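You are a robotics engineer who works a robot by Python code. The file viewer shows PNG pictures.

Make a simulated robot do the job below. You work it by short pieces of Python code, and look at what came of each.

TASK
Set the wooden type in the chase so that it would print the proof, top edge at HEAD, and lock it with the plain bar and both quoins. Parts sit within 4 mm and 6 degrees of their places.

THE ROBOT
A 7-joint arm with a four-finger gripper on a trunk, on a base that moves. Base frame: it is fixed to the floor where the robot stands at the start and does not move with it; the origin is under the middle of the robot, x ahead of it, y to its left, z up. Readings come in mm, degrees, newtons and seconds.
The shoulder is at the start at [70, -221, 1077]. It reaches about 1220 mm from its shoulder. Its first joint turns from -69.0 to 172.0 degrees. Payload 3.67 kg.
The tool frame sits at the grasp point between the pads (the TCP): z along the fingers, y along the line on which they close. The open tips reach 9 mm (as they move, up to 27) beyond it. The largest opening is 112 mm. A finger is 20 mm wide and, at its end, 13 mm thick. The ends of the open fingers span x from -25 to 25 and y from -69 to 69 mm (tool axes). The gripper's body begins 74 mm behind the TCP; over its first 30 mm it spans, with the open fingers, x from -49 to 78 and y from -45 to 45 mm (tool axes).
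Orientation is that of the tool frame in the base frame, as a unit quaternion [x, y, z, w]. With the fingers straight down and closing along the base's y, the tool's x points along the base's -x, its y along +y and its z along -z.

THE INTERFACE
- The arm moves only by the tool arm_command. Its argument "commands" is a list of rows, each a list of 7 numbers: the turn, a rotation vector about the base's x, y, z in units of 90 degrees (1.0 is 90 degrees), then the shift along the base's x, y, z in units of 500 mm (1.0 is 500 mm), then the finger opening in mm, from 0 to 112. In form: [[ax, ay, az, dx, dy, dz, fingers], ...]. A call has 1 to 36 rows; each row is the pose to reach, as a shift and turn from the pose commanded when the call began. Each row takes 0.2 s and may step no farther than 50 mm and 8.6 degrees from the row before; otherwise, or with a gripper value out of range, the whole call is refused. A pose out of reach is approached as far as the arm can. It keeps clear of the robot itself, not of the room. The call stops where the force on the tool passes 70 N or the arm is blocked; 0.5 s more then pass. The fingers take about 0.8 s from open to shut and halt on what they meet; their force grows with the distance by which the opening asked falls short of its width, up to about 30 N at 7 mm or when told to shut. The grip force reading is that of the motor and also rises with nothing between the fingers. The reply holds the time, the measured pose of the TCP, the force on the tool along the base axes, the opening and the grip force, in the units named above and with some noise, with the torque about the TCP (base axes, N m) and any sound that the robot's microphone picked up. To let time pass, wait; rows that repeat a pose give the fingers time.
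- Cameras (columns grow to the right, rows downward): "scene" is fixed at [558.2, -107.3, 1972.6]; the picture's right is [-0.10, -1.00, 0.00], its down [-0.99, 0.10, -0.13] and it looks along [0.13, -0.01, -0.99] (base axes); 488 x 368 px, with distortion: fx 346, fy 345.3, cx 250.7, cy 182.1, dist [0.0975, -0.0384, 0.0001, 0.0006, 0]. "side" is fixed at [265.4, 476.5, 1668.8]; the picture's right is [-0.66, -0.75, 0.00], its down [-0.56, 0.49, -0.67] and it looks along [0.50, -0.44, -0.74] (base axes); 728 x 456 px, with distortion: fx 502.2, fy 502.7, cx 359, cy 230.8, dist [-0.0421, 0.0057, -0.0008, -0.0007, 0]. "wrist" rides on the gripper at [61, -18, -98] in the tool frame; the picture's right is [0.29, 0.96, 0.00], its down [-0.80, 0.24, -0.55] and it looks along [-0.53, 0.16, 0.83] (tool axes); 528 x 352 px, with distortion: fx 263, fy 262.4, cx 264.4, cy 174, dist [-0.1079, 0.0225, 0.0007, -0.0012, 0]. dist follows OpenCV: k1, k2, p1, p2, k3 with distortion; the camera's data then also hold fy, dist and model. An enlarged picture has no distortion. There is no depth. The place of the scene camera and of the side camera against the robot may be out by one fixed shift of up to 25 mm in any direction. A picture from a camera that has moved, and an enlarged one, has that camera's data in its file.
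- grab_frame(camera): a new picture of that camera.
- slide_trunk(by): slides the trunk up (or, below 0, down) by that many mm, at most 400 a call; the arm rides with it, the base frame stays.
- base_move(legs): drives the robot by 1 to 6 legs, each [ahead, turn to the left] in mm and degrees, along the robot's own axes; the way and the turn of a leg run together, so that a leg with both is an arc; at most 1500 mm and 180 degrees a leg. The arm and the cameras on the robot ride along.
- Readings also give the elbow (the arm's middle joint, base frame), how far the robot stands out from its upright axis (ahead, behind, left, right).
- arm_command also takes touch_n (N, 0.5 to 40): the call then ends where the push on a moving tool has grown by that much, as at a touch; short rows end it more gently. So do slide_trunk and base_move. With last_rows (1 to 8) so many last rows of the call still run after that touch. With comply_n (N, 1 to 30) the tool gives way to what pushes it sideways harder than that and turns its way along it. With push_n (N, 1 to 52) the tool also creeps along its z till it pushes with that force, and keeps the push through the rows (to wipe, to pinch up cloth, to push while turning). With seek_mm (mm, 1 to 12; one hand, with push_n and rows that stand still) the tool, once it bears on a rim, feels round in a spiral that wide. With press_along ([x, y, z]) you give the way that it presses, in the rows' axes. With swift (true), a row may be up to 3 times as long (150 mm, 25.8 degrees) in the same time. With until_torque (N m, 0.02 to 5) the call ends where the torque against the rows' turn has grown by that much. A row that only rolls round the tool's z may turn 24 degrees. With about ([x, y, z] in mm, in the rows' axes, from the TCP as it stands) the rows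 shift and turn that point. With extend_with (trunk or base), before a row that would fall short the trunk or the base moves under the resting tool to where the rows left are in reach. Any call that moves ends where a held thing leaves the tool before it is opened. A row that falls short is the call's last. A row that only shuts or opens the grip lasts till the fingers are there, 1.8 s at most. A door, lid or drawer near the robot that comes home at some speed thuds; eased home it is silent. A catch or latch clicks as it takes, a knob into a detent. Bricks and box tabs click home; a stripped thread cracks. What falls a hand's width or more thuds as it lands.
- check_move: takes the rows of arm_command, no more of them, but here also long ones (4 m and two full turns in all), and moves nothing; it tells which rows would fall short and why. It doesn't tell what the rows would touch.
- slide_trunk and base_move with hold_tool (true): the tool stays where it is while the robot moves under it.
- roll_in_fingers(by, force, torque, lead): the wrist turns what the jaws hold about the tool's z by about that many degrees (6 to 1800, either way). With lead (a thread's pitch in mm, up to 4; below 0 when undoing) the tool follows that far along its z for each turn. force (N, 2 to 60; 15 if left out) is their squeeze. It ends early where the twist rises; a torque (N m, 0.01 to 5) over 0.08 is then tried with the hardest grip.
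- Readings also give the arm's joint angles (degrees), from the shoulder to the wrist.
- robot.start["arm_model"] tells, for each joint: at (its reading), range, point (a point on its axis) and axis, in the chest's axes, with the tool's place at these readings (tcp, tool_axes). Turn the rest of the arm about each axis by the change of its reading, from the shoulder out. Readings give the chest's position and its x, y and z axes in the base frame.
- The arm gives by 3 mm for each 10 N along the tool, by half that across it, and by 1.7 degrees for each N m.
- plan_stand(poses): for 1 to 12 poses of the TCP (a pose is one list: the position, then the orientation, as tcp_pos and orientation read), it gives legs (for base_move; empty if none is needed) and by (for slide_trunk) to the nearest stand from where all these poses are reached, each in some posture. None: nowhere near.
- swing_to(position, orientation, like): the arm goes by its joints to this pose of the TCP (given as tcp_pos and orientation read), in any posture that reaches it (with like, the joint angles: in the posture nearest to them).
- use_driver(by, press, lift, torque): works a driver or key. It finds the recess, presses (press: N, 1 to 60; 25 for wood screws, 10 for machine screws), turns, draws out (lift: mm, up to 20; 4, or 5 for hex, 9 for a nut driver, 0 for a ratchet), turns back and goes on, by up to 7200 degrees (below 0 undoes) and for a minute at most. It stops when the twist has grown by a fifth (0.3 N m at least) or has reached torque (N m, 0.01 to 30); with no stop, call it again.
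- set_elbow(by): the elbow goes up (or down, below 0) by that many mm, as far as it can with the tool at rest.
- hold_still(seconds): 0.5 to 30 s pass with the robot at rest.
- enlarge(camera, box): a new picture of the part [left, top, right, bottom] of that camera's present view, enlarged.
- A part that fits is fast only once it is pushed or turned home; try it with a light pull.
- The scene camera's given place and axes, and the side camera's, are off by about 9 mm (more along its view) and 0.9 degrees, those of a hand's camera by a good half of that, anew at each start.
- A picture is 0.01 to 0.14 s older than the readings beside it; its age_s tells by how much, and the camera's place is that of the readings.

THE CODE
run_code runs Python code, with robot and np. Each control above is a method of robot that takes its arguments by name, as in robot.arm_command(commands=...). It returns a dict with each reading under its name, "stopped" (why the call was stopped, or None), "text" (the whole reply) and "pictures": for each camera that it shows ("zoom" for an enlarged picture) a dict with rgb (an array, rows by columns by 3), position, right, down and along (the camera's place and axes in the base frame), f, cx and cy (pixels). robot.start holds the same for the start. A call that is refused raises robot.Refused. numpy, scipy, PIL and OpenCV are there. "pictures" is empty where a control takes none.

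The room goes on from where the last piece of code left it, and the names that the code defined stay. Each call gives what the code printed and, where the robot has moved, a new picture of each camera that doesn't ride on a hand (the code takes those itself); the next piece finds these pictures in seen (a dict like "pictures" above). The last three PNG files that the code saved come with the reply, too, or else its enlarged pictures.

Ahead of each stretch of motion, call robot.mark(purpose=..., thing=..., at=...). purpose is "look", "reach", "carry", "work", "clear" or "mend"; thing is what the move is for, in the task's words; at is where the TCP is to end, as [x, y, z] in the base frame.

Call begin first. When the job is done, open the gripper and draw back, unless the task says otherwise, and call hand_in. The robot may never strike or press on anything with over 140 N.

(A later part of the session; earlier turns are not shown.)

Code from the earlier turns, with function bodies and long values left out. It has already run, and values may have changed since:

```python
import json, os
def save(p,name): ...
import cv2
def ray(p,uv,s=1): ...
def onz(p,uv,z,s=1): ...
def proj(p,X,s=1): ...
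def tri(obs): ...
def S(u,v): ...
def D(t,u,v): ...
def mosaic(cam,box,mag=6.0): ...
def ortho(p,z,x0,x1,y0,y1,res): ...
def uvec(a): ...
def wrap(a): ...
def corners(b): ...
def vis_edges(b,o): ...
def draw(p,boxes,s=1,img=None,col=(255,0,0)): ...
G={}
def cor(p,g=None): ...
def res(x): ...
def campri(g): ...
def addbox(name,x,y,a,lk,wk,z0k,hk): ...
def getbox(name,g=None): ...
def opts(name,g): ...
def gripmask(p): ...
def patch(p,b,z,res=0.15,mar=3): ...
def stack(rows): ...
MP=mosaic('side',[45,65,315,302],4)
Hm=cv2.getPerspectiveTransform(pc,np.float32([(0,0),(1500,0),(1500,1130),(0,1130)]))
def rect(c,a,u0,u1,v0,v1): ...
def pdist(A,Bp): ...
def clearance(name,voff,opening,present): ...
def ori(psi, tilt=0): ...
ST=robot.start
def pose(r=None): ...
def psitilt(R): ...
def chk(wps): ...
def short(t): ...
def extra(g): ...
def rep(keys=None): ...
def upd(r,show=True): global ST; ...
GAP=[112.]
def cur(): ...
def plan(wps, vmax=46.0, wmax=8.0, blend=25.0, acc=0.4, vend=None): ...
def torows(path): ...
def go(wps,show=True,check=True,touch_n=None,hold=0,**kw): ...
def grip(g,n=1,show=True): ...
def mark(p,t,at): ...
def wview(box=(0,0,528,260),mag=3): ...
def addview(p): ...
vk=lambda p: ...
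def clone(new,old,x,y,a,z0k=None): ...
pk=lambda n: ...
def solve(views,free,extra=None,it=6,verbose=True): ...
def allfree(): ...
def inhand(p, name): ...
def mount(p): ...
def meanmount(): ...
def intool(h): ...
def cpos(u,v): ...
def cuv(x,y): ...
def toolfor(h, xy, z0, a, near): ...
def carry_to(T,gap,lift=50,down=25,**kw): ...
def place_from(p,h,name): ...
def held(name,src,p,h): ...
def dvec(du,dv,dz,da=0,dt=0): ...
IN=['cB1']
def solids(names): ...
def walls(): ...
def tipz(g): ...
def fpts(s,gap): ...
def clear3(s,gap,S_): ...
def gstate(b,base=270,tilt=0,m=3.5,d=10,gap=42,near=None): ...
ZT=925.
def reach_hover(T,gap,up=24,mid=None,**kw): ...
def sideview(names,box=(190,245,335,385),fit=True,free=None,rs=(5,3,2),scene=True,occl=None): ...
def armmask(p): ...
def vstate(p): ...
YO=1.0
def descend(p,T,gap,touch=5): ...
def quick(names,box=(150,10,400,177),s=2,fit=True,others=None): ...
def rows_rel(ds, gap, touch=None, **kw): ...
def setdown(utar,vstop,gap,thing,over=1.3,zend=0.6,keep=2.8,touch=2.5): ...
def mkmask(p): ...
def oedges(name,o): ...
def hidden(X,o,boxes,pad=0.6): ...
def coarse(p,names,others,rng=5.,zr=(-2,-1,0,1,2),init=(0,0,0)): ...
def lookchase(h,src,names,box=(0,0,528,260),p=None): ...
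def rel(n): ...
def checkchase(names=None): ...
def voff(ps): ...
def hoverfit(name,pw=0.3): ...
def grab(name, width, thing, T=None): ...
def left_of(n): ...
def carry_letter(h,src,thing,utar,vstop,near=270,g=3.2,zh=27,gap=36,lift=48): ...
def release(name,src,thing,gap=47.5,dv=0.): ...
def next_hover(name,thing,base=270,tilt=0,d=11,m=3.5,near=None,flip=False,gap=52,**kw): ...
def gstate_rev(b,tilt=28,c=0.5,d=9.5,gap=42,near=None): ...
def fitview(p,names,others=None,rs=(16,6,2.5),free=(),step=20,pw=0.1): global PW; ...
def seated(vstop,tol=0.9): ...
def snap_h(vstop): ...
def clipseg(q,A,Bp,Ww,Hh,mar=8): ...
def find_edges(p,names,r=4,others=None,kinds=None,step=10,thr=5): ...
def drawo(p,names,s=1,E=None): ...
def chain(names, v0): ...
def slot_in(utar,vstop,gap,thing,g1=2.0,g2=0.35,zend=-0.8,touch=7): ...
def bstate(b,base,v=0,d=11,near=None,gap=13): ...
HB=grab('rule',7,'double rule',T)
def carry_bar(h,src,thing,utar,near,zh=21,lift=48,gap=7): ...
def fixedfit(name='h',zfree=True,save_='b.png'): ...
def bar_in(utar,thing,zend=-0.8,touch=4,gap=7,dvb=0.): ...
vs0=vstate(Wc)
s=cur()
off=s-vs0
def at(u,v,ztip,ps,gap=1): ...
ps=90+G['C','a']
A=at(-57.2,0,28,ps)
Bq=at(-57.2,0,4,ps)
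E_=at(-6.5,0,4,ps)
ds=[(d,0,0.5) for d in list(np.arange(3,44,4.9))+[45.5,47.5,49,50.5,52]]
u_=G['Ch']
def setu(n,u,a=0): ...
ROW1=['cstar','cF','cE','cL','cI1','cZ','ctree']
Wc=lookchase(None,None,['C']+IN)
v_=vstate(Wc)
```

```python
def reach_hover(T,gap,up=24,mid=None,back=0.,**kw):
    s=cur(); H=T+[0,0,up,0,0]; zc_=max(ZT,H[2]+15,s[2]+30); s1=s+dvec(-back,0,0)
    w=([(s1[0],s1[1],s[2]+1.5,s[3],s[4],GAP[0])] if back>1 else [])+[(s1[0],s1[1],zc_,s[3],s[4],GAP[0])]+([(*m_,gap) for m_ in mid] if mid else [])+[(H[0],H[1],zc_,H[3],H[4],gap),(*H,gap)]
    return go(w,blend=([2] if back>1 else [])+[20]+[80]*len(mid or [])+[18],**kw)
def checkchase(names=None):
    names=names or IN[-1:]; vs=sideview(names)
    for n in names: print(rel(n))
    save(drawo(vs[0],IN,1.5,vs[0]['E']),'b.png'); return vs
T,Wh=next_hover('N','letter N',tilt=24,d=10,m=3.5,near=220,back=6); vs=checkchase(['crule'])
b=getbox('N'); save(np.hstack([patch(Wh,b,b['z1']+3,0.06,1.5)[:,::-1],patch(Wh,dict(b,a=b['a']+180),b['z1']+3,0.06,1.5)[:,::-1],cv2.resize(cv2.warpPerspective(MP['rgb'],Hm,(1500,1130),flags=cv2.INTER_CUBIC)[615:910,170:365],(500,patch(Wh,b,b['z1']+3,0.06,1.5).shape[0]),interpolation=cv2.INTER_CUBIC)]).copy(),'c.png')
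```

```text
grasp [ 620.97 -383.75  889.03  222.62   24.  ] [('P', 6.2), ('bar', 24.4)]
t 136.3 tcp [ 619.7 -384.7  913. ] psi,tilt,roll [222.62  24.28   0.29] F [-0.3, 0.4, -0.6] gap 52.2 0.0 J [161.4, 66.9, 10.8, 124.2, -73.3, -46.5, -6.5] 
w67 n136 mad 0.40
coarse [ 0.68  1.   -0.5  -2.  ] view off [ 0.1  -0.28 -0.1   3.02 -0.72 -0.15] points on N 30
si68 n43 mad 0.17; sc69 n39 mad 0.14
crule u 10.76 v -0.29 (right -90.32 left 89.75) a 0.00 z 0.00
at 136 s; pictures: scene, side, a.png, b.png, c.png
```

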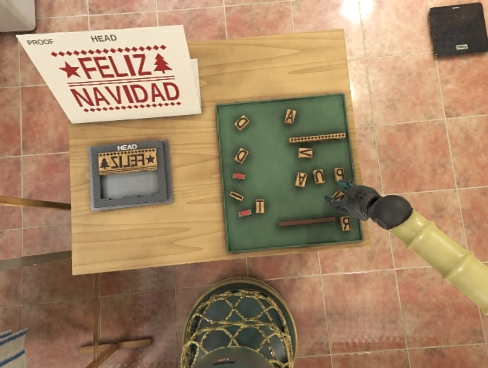

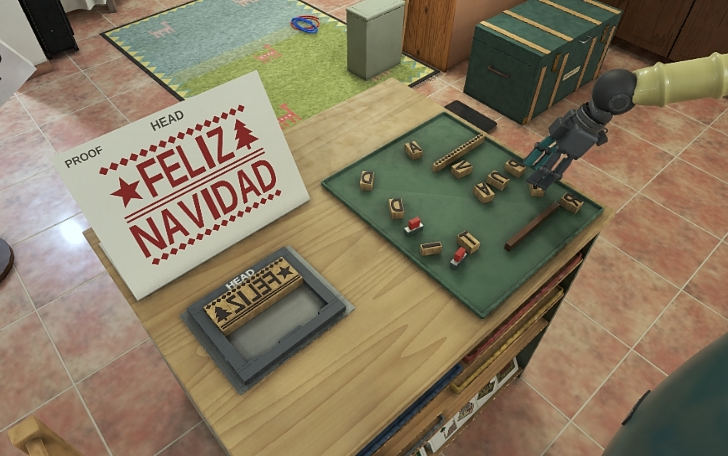

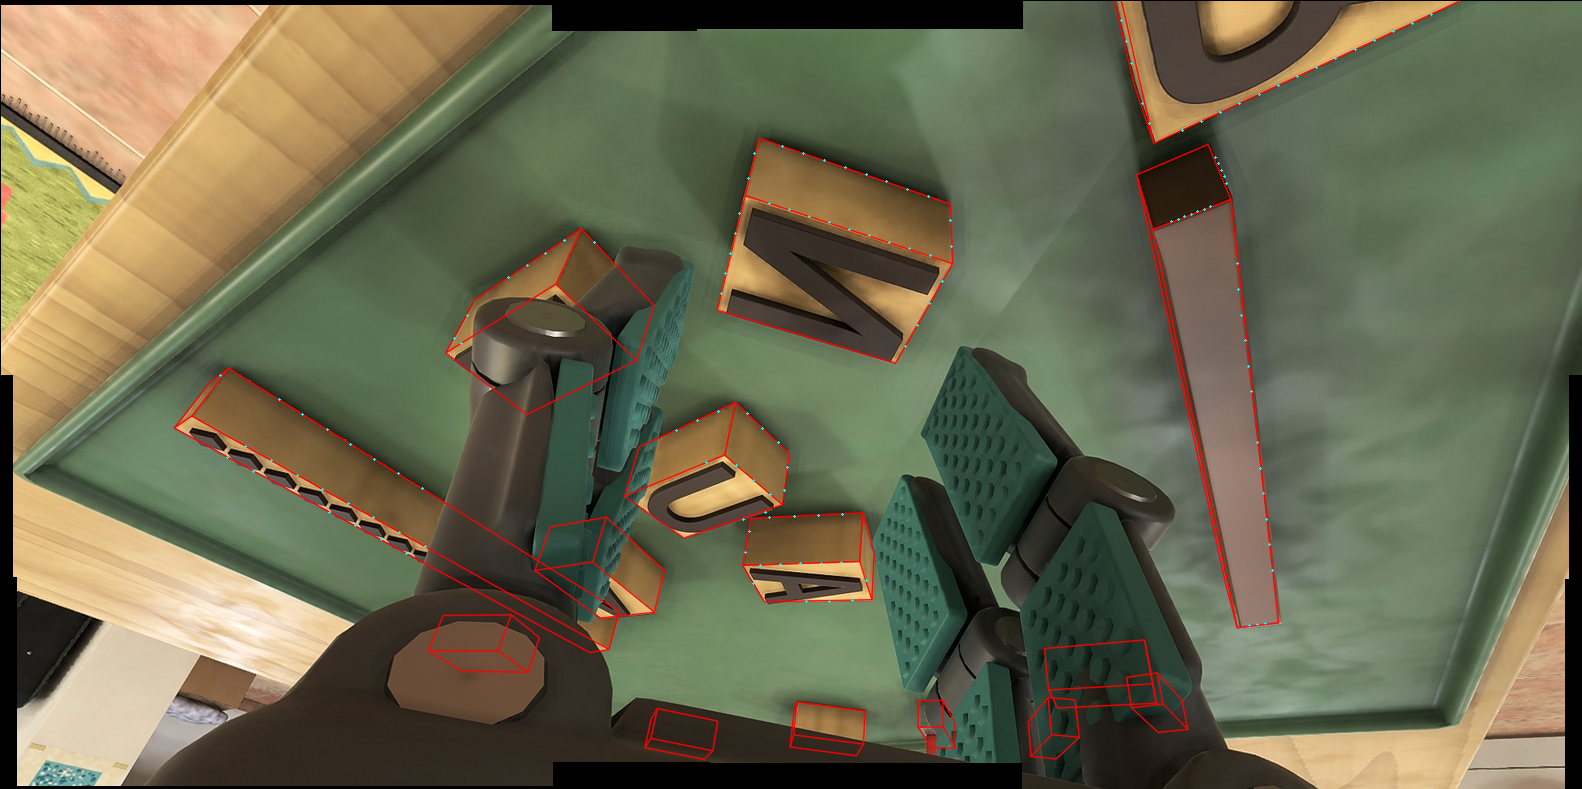

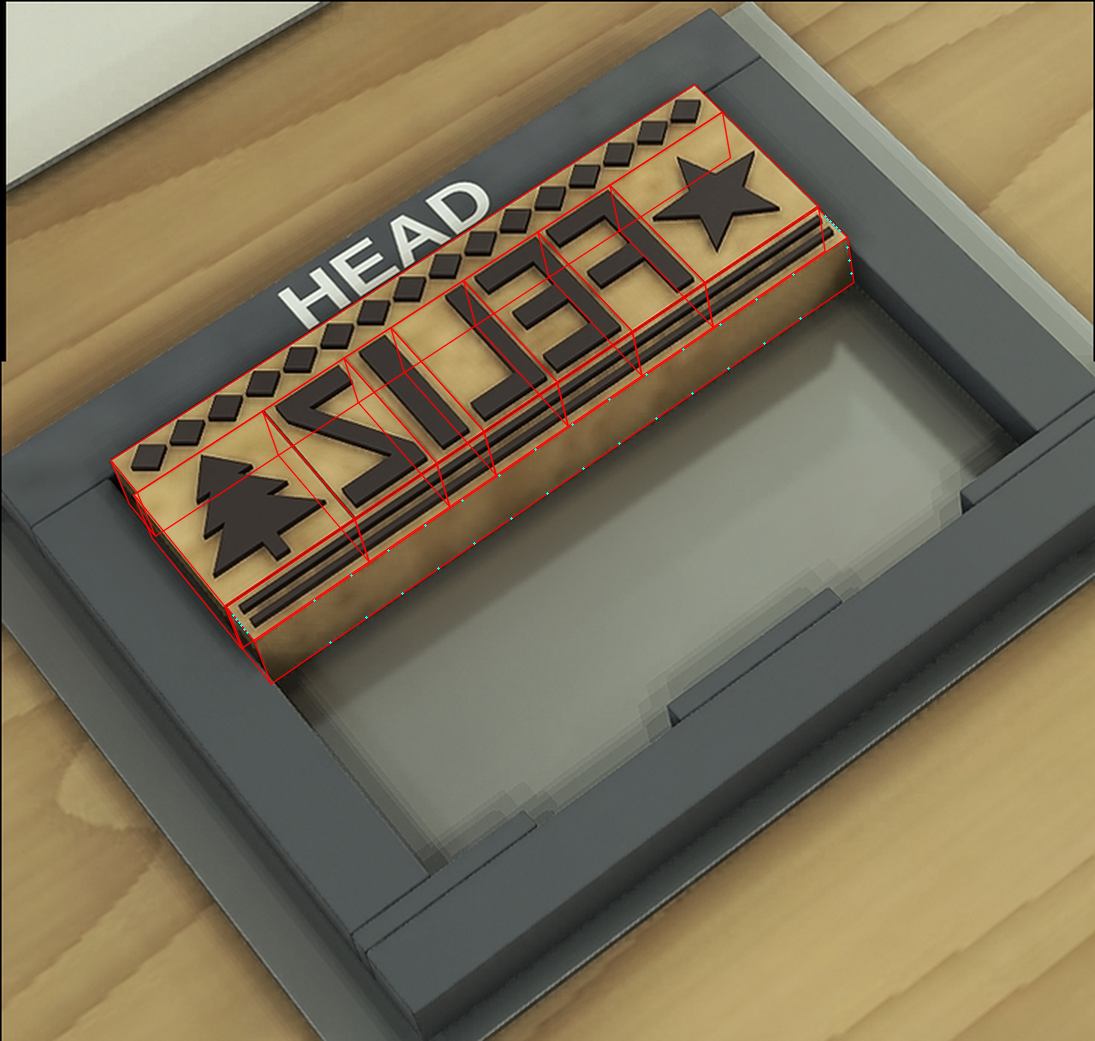

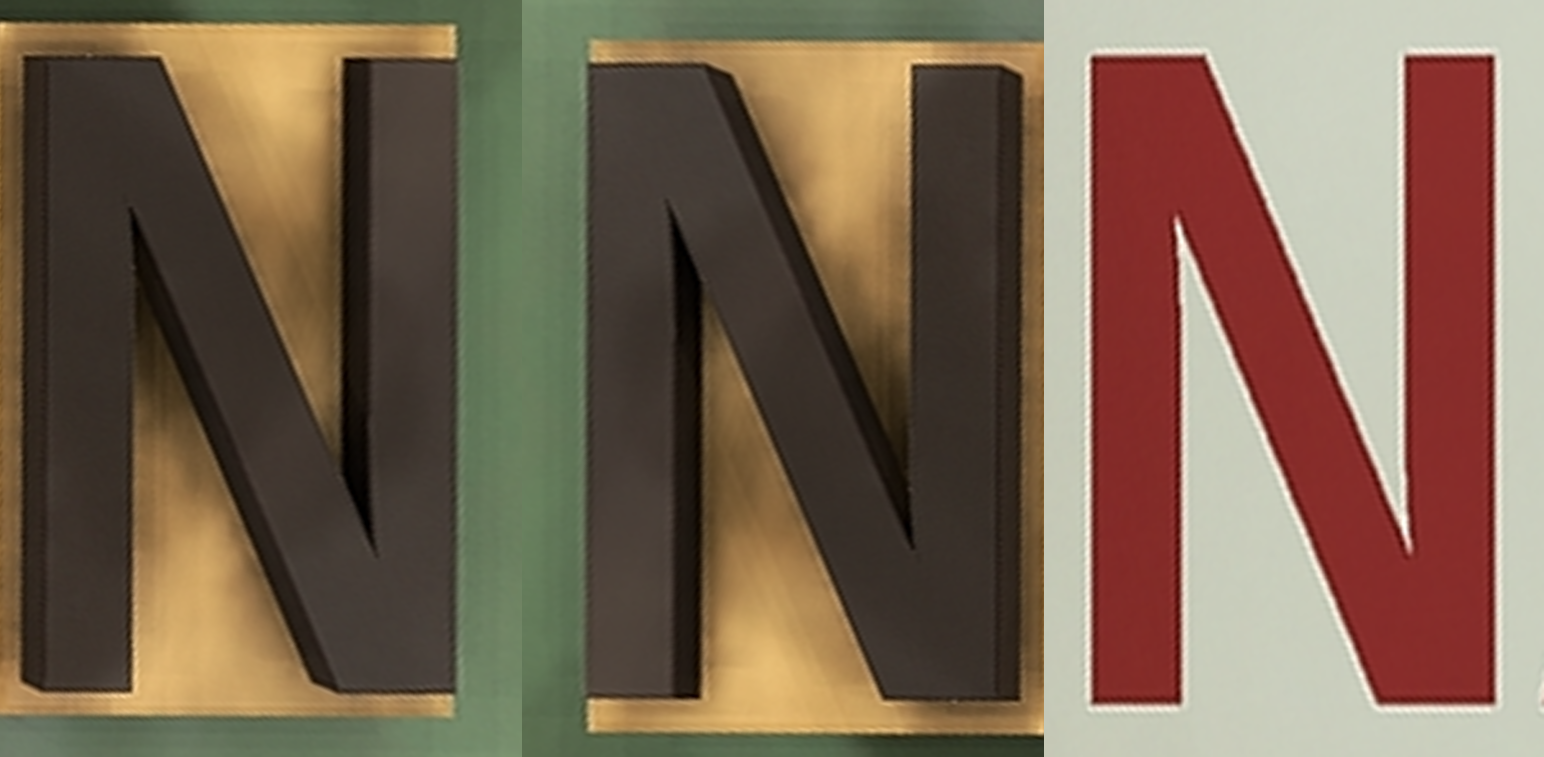

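```python
print(ST['elbow'])
U2=-35.2; setu('cB1',G['Ch']-6.5)
for n in ROW1: setu(n,G['Ch']-13.0-21.25)
mark('reach','letter N',T); descend(Wh,T,52); HB=grab('N',36,'letter N',T)
CHOFF=np.array([2.2,1.4,0.3]); vs_=-G['Cw']/2+0.15
Wc=carry_letter(HB,'N','letter N',U2,vs_,zh=22)
```

```text
[171.7, -696.7, 1267.2]
delta [  0.86   1.84 -23.83  -0.09   0.02]
t 137.8 tcp [ 621.  -383.2  889. ] psi,tilt,roll [222.17  24.21   0.18] F [0.4, 0.3, 0.0] gap 52.2 0.1 J [158.2, 66.4, 10.8, 124.3, -75.7, -43.6, -4.8] 
w70 n138 mad 0.30
before closing: points 35 off [ 1.15  0.62 -0.51 -0.44  0.04]
t 138.7 tcp [ 620.5 -382.8  888.9] psi,tilt,roll [222.35  24.33  -0.13] F [-0.9, -0.3, 0.7] gap 42.2 23.2 J [158.3, 66.2, 10.6, 124.6, -76.4, -43.4, -4.4]  ('mean force', [0.35, 0.35, 0.65])
w71 n88 mad 0.41
w71 n125 mad 0.38
moved [ 0.08 -0.03  0.11] in tool [24.14  1.01 37.94]
target [718.87 201.11 909.87 270.52  23.94] roll -0.13
t 142.5 tcp [718.4 204.  908.3] psi,tilt,roll [270.43  24.    -0.08] F [-0.4, 0.3, 0.4] gap 42.2 23.7 J [116.8, 11.5, 59.5, 95.0, -52.0, -43.4, -26.7] 
w72 n120 mad 0.36
coarse [ 0.83  0.5   0.   -2.  ] view off [-0.05  0.07  0.01  2.05  0.95 -1.39]
wrist: h u -35.99 v -73.75 (right -87.89 left -59.61) a -0.16 z 21.09 tilt [ 0.02 -0.03]
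at 142 s; pictures: scene, side, c.png, a.png
```

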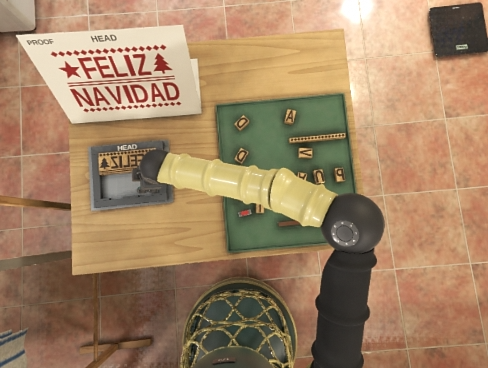

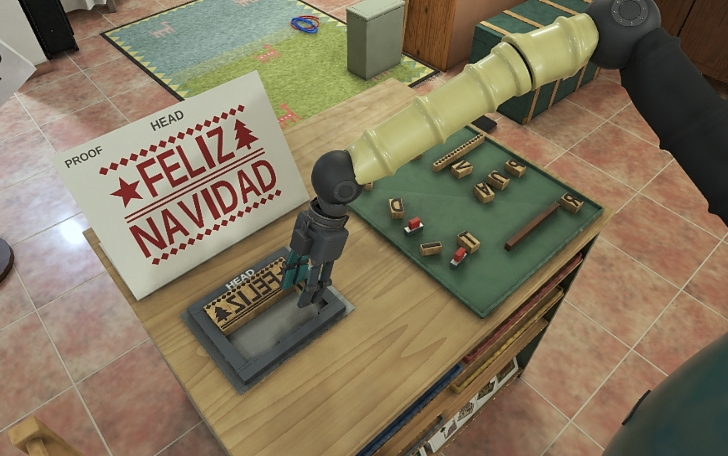

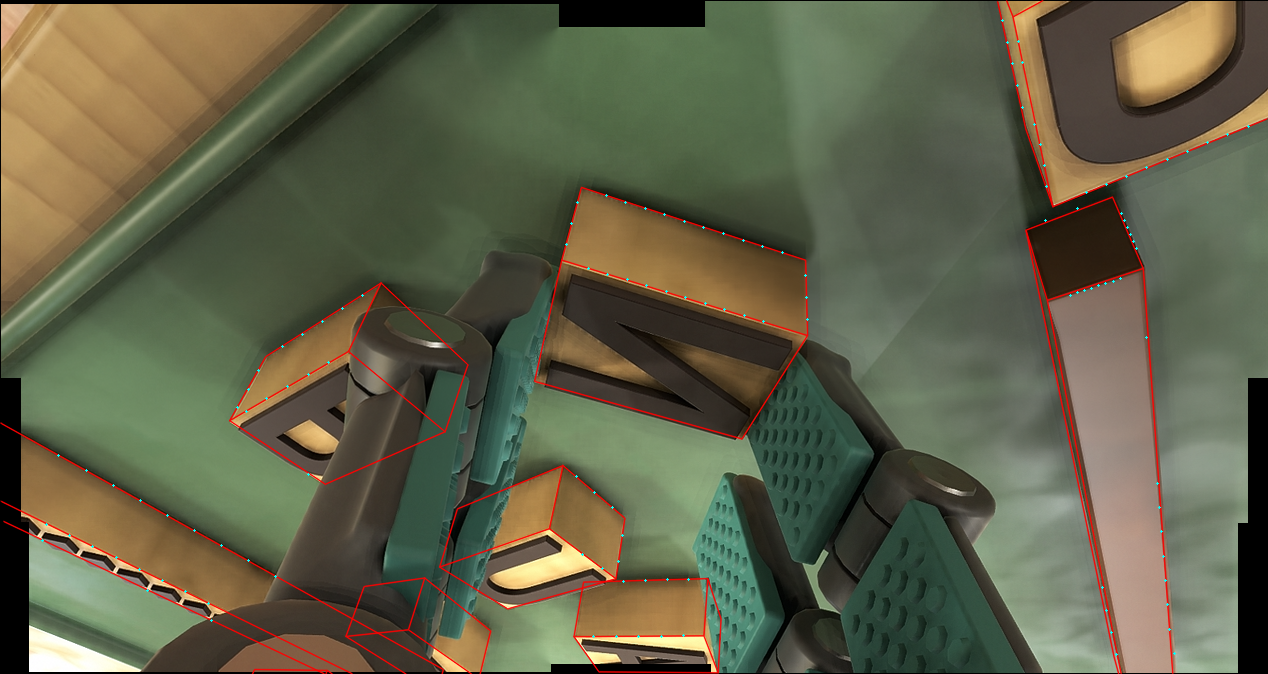

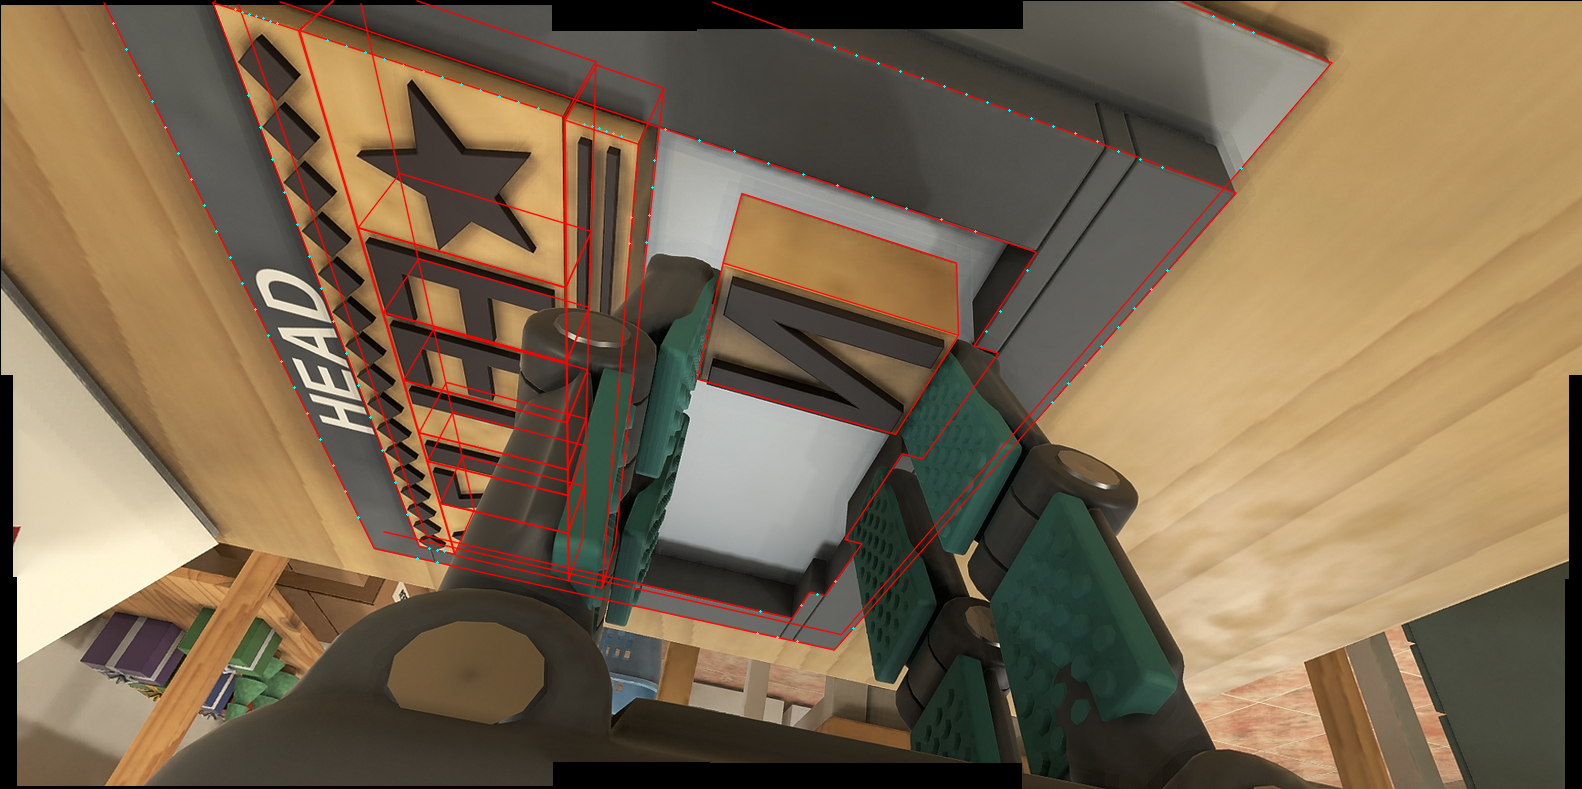

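```python
def setdown(utar,vstop,gap,thing,over=1.0,zend=-0.4,keep=2.5,touch=4.5):
    b=getbox('h'); u,v=cuv(b['x'],b['y']); g=v-b['w']/2-vstop; z=b['z0']-G['zin']; da=-((b['a']-G['C','a']+90)%180-90); du=0.75*(utar-u)
    dv0=keep-g; D=z-zend; n=int(np.ceil((D-2.2)/5)); zs=np.linspace(0,D-2.2,n+1)[1:]
    ds=[(du,dv0,-z_,da) for z_ in zs]+[(du,dv0-s_,-D+e_,da) for s_,e_ in zip(np.linspace(0,keep+over,4)[1:],(1.2,0.6,0))]
    mark('carry',thing,cur()+dvec(*ds[-1])); print('du %.1f gap %.1f z %.1f da %.1f'%(du,g,z,da))
    return rows_rel(ds,gap,touch)
setdown(U2,vs_,36,'letter N')
Wc=lookchase(HB,'N',['C']+IN)
```

```text
du 0.6 gap 3.0 z 21.1 da 0.2
t 144.1 tcp [719.1 199.1 889.5] psi,tilt,roll [270.63  24.08  -0.2 ] F [1.0, 2.8, -0.1] gap 42.2 23.3 J [115.7, 11.4, 58.4, 95.1, -52.5, -42.0, -27.5] 
w73 n114 mad 0.40
coarse [ 0.79  2.5   0.   -1.  ] view off [ 0.1   0.11  0.01  4.22  1.22 -0.  ]
wrist: h u -35.12 v -76.60 (right -90.74 left -62.46) a 0.28 z 0.05 tilt [0.13 0.11]
at 144 s; pictures: scene, side, a.png
```

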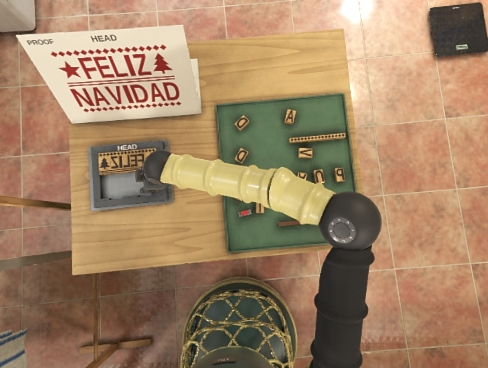

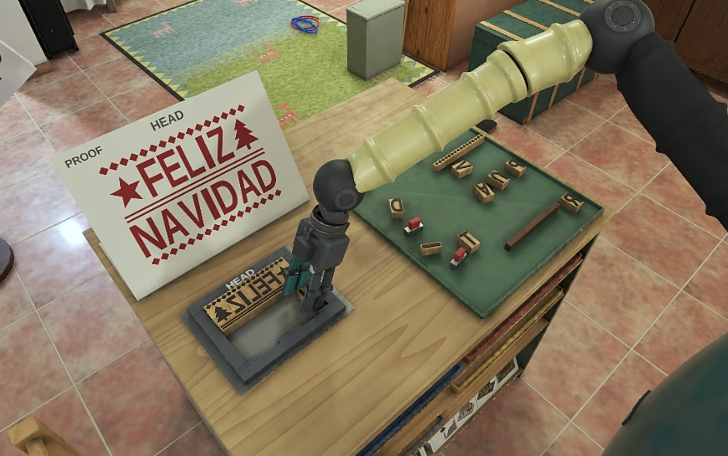

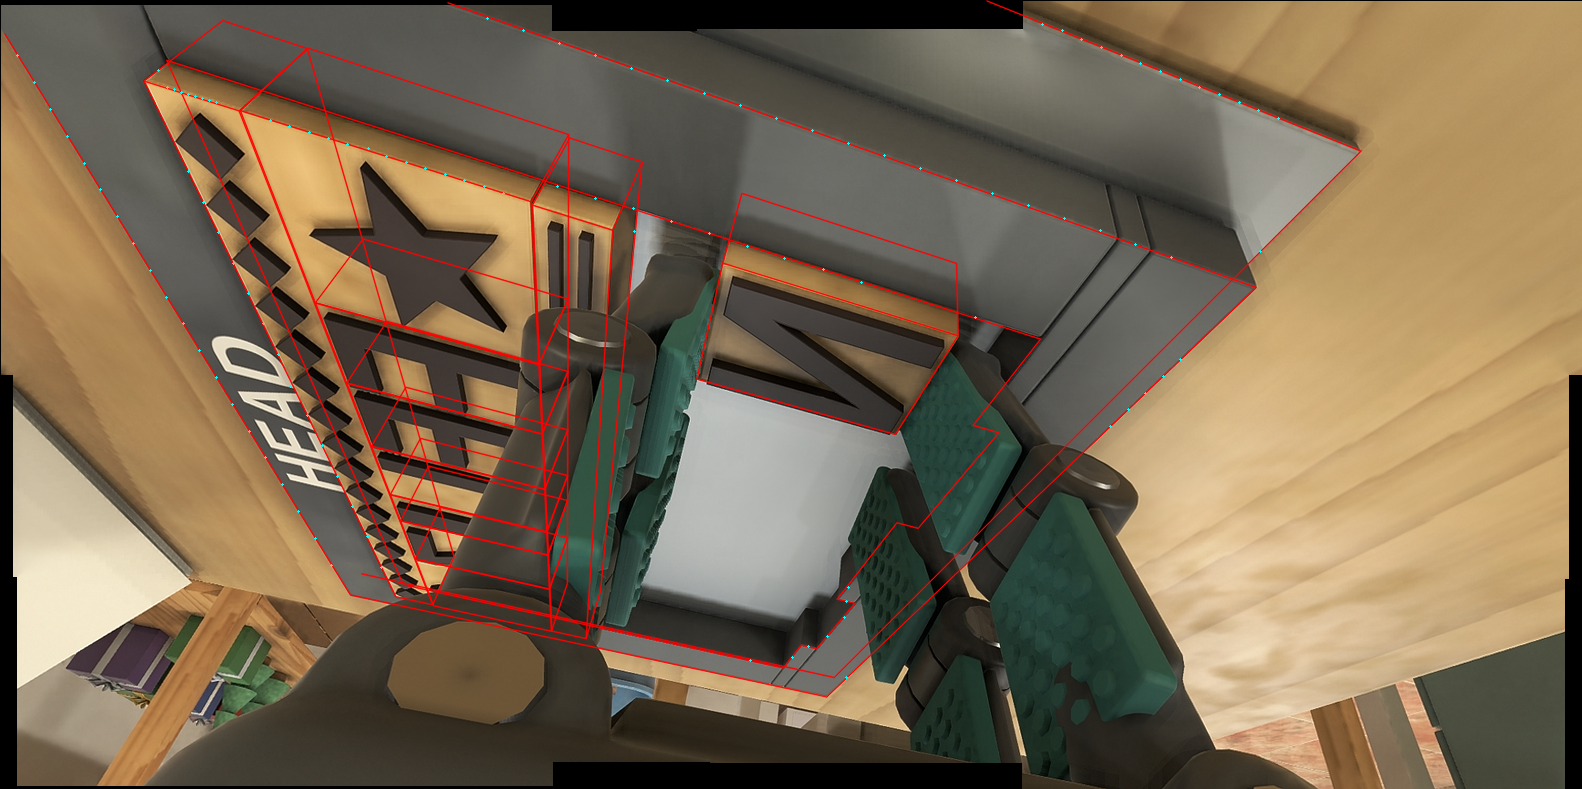

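```python
release('cN','N','letter N',gap=46.5)
T,Wh=next_hover('A1','letter A'); vs=checkchase(['crule','cN'])
```

```text
t 144.9 tcp [719.4 198.2 886.8] psi,tilt,roll [270.81  23.75   0.07] F [-0.6, -0.4, -0.1] gap 46.3 0.0 J [115.8, 11.3, 58.2, 95.0, -52.5, -42.3, -27.4]  ('mean force', [0.15, 0.97, 0.08])
grasp [ 901.09 -250.28  880.15  252.06    0.  ] [('B2', 32.7), ('V', 70.7)]
t 148.7 tcp [ 898.2 -251.5  905.2] psi,tilt,roll [251.86   0.13   0.19] F [0.1, 0.0, -0.1] gap 52.1 0.1 J [119.3, 29.1, 42.7, 76.8, -55.4, -68.3, -41.9] 
w74 n132 mad 0.14
coarse [0.91 0.5  1.   0.  ] view off [-0.    0.06  0.05  2.32  1.92  0.17] points on A1 36
si75 n87 mad 0.15; sc76 n69 mad 0.23
crule u 10.77 v -0.30 (right -90.33 left 89.73) a -0.01 z 0.00
cN u -35.21 v -76.76 (right -90.90 left -62.62) a 0.08 z 0.00
at 149 s; pictures: scene, side, a.png, b.png
```

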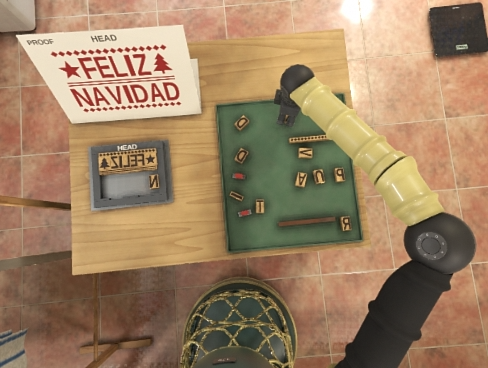

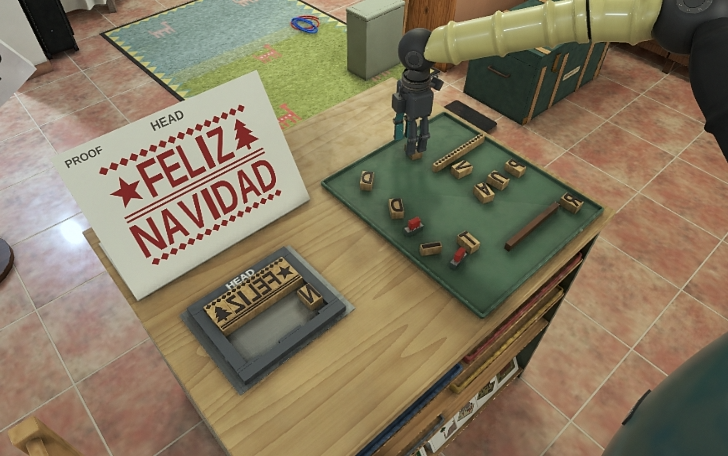

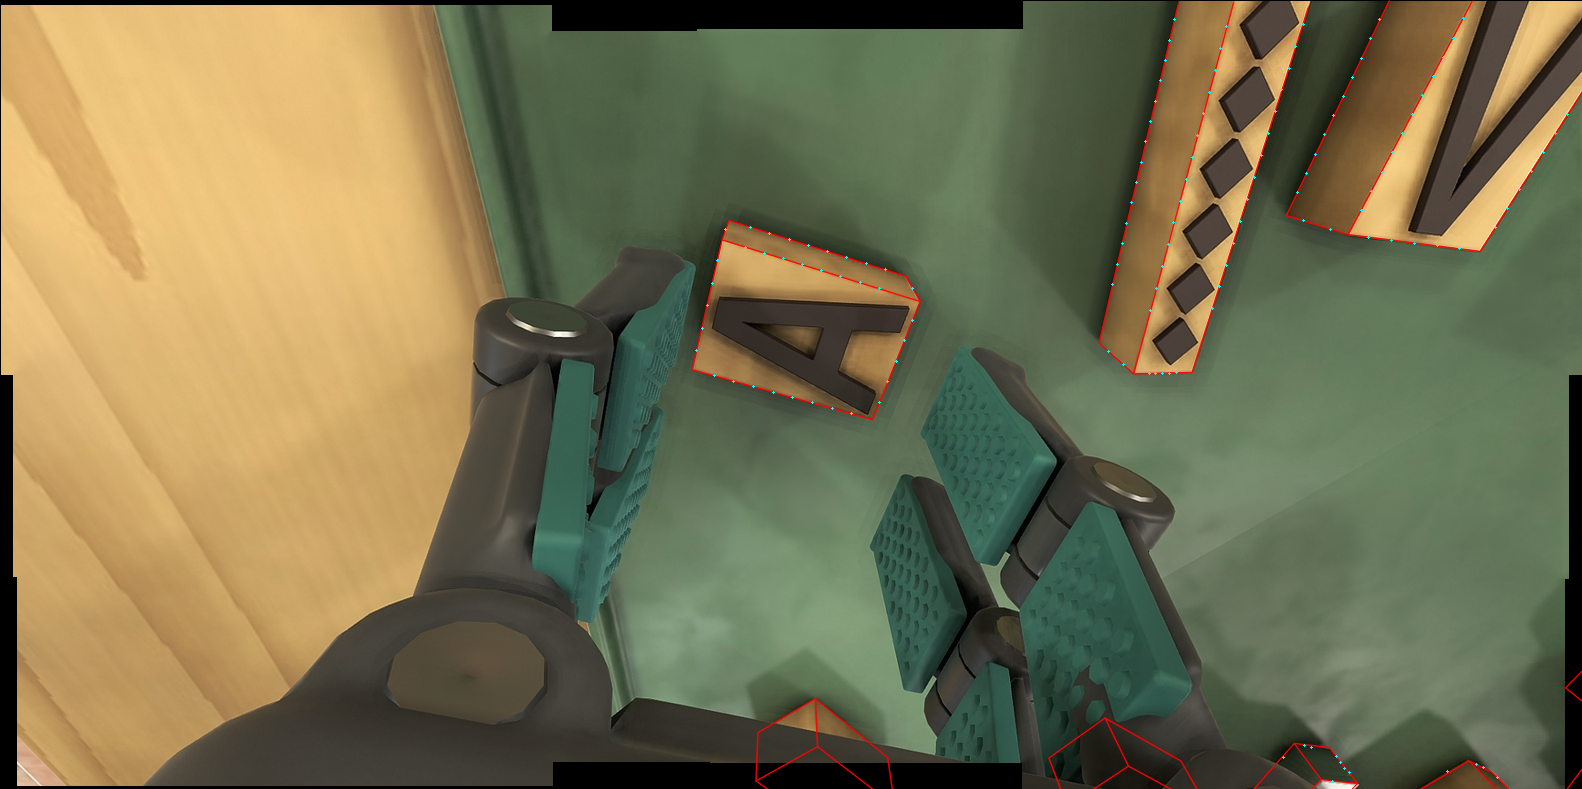

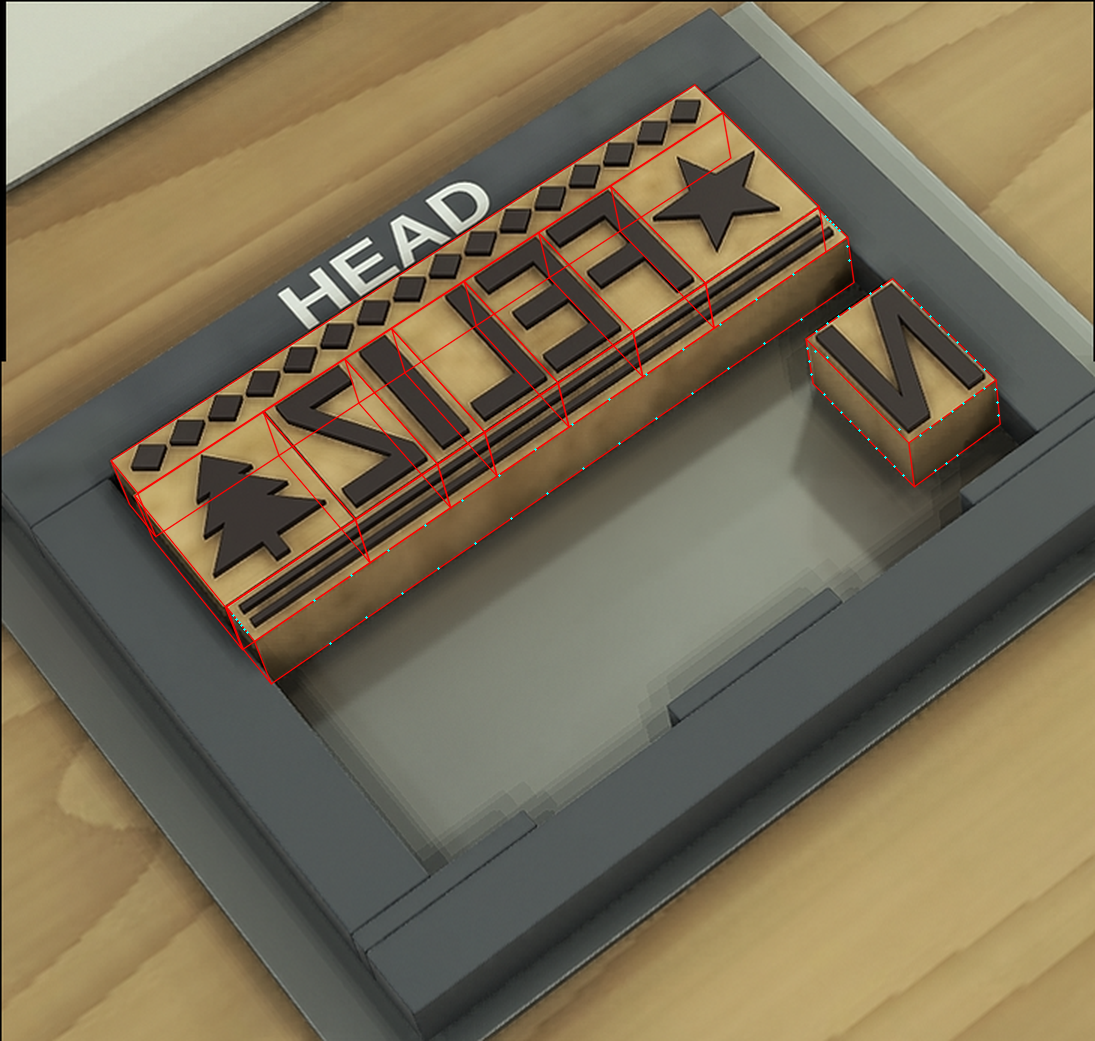

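```python
mark('reach','letter A',T); descend(Wh,T,52); HB=grab('A1',36,'letter A',T)
vs_=left_of('cN'); Wc=carry_letter(HB,'A1','letter A',U2,vs_)
```

```text
delta [  2.2    1.34 -24.7    0.2   -0.15]
t 150.5 tcp [ 902.9 -250.6  881.1] psi,tilt,roll [251.93  -0.2   -0.28] F [-0.7, 0.1, -0.2] gap 52.1 0.1 J [118.0, 28.5, 41.8, 76.6, -56.0, -66.2, -41.6] 
w77 n85 mad 0.16
before closing: points 37 off [ 1.8  -0.74  0.69 -0.24 -0.21]
t 151.4 tcp [ 903.2 -250.2  880.6] psi,tilt,roll [252.34  -0.11  -0.35] F [-0.4, 0.2, 0.3] gap 42.6 24.0 J [117.9, 28.5, 41.8, 76.5, -56.0, -66.3, -42.2]  ('mean force', [0.11, 0.08, 0.18])
w78 n47 mad 0.19
w78 n76 mad 0.17
moved [ 2.18 -0.69  0.14] in tool [14.52  1.09 35.86]
target [718.44 237.17 906.22 270.78  -0.14] roll -0.45
t 154.8 tcp [718.7 237.7 905.8] psi,tilt,roll [270.65   0.08   0.08] F [-0.3, -0.3, 0.0] gap 42.6 23.6 J [120.2, -3.6, 56.1, 83.4, -51.4, -63.5, -22.5] 
w79 n99 mad 0.30
coarse [ 0.8  1.   0.  -1. ] view off [ 0.07  0.08  0.    3.16  1.79 -0.72]
wrist: h u -36.71 v -46.57 (right -60.61 left -32.54) a -0.28 z 26.16 tilt [-0.45  0.04]
at 155 s; pictures: scene, side, c.png, a.png
```

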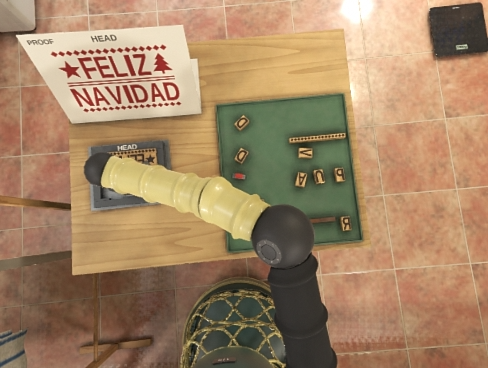

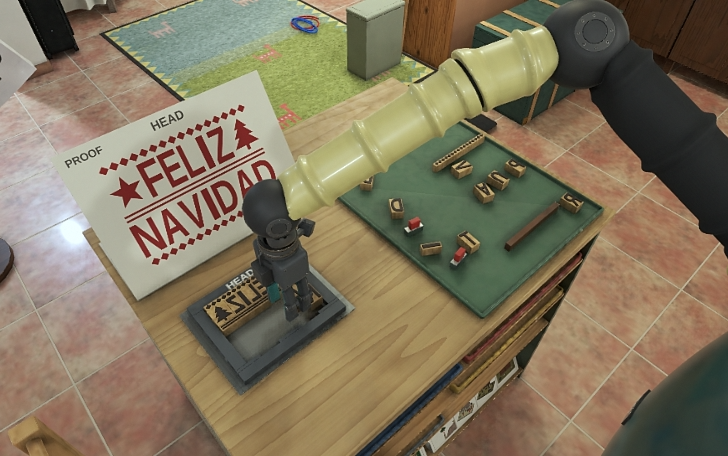

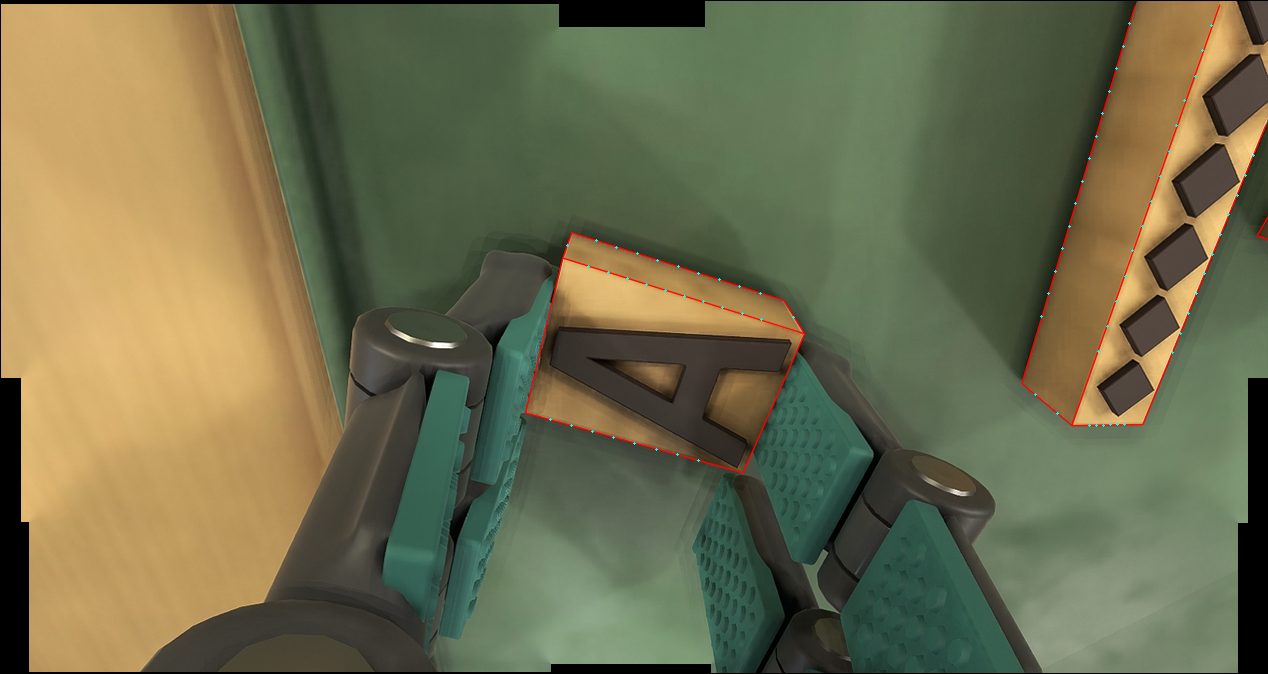

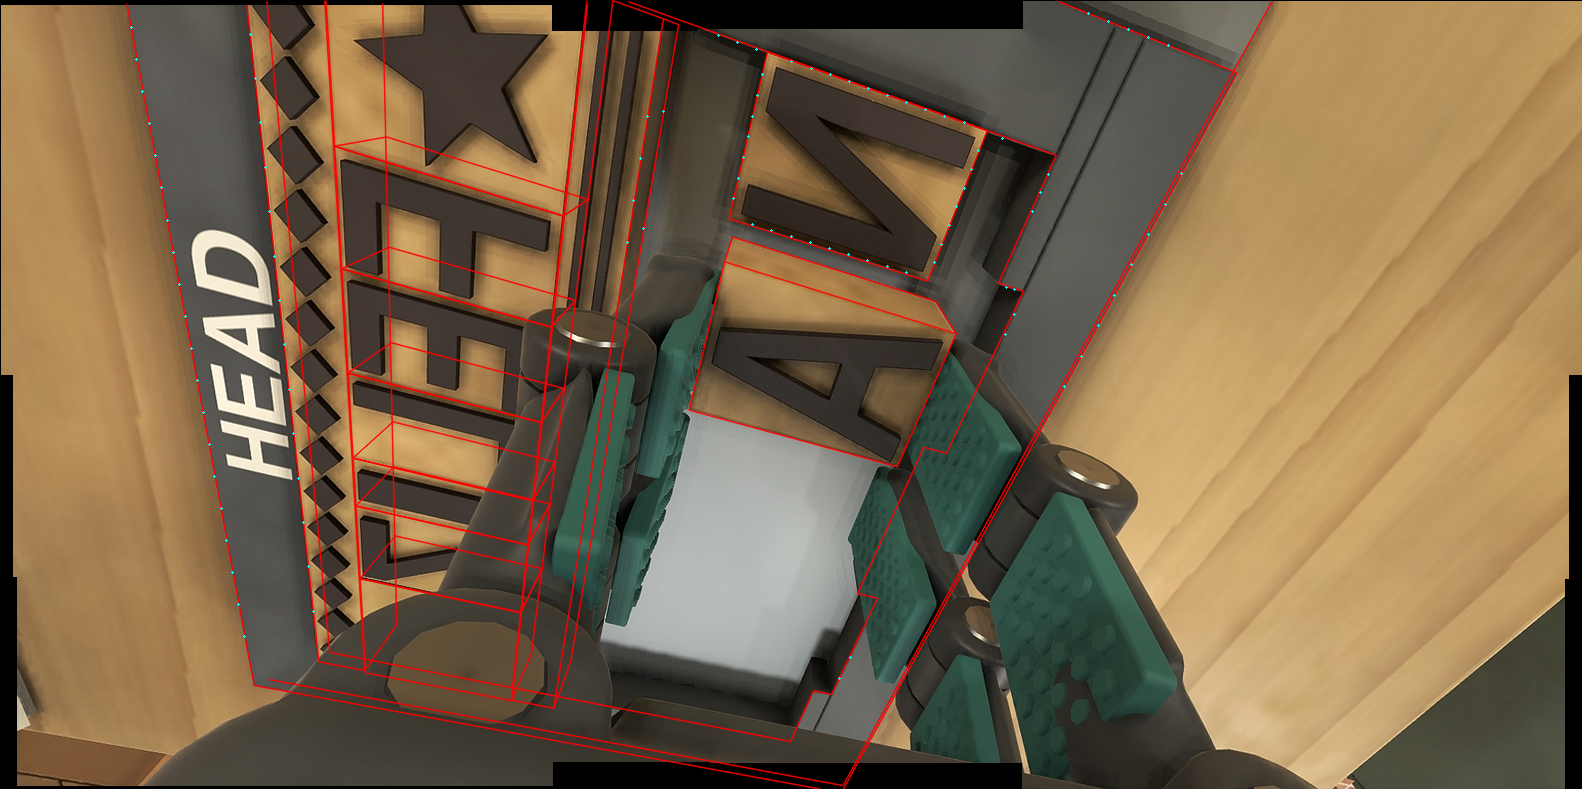

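```python
def seated(vstop):
    b=getbox('h'); u,v=cuv(b['x'],b['y']); g=v-b['w']/2-vstop; z=b['z0']-G['zin']
    if g>0.45 or g<-1.9 or z>2.6: raise RuntimeError('gap %.2f z %.2f'%(g,z))
    snap_h(vstop); os.replace('a.png','c.png')
setdown(U2,vs_,36,'letter A',keep=2.3)
Wc=lookchase(HB,'A1',['C']+IN); seated(vs_)
release('cA1','A1','letter A',gap=46.5)
T,Wh=next_hover('V','letter V',tilt=24,d=10); vs=checkchase()
```

```text
du 1.1 gap 2.0 z 26.2 da 0.3
t 156.7 tcp [717.3 235.8 879.9] psi,tilt,roll [270.65   0.08  -0.08] F [0.6, 2.7, -0.2] gap 42.6 23.3 J [119.1, -3.9, 54.6, 84.0, -52.2, -61.3, -22.3] 
w80 n86 mad 0.41
coarse [ 0.8  0.   1.  -1. ] view off [ 0.05  0.03  0.14  2.29  2.47 -1.13]
wrist: h u -36.48 v -49.05 (right -63.09 left -35.02) a -0.20 z 0.22 tilt [-0.32  0.07]
t 157.4 tcp [717.4 233.4 879.6] psi,tilt,roll [270.65   0.24  -0.08] F [0.6, -0.1, 0.6] gap 46.5 0.1 J [119.1, -3.8, 54.5, 84.1, -52.2, -61.2, -22.3]  ('mean force', [0.33, 1.07, -0.27])
grasp [ 776.38 -302.54  889.03  172.16   24.  ] [('B2', 6.0), ('U', 40.2)]
t 161.0 tcp [ 776.7 -303.7  912.4] psi,tilt,roll [172.5   23.36   0.03] F [0.1, 0.8, 0.6] gap 51.5 0.0 J [146.2, 18.2, 5.7, 111.5, -61.0, -20.2, 53.7] 
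w81 n84 mad 0.16
coarse [0.82 0.   0.   1.  ] view off [-0.18 -0.   -0.01 -0.16 -0.5   1.12] points on V 32
si82 n42 mad 0.11; sc83 n22 mad 0.38
cA1 u -36.43 v -48.88 (right -62.91 left -34.84) a -0.06 z 0.00
at 161 s; pictures: scene, side, c.png, a.png, b.png
```

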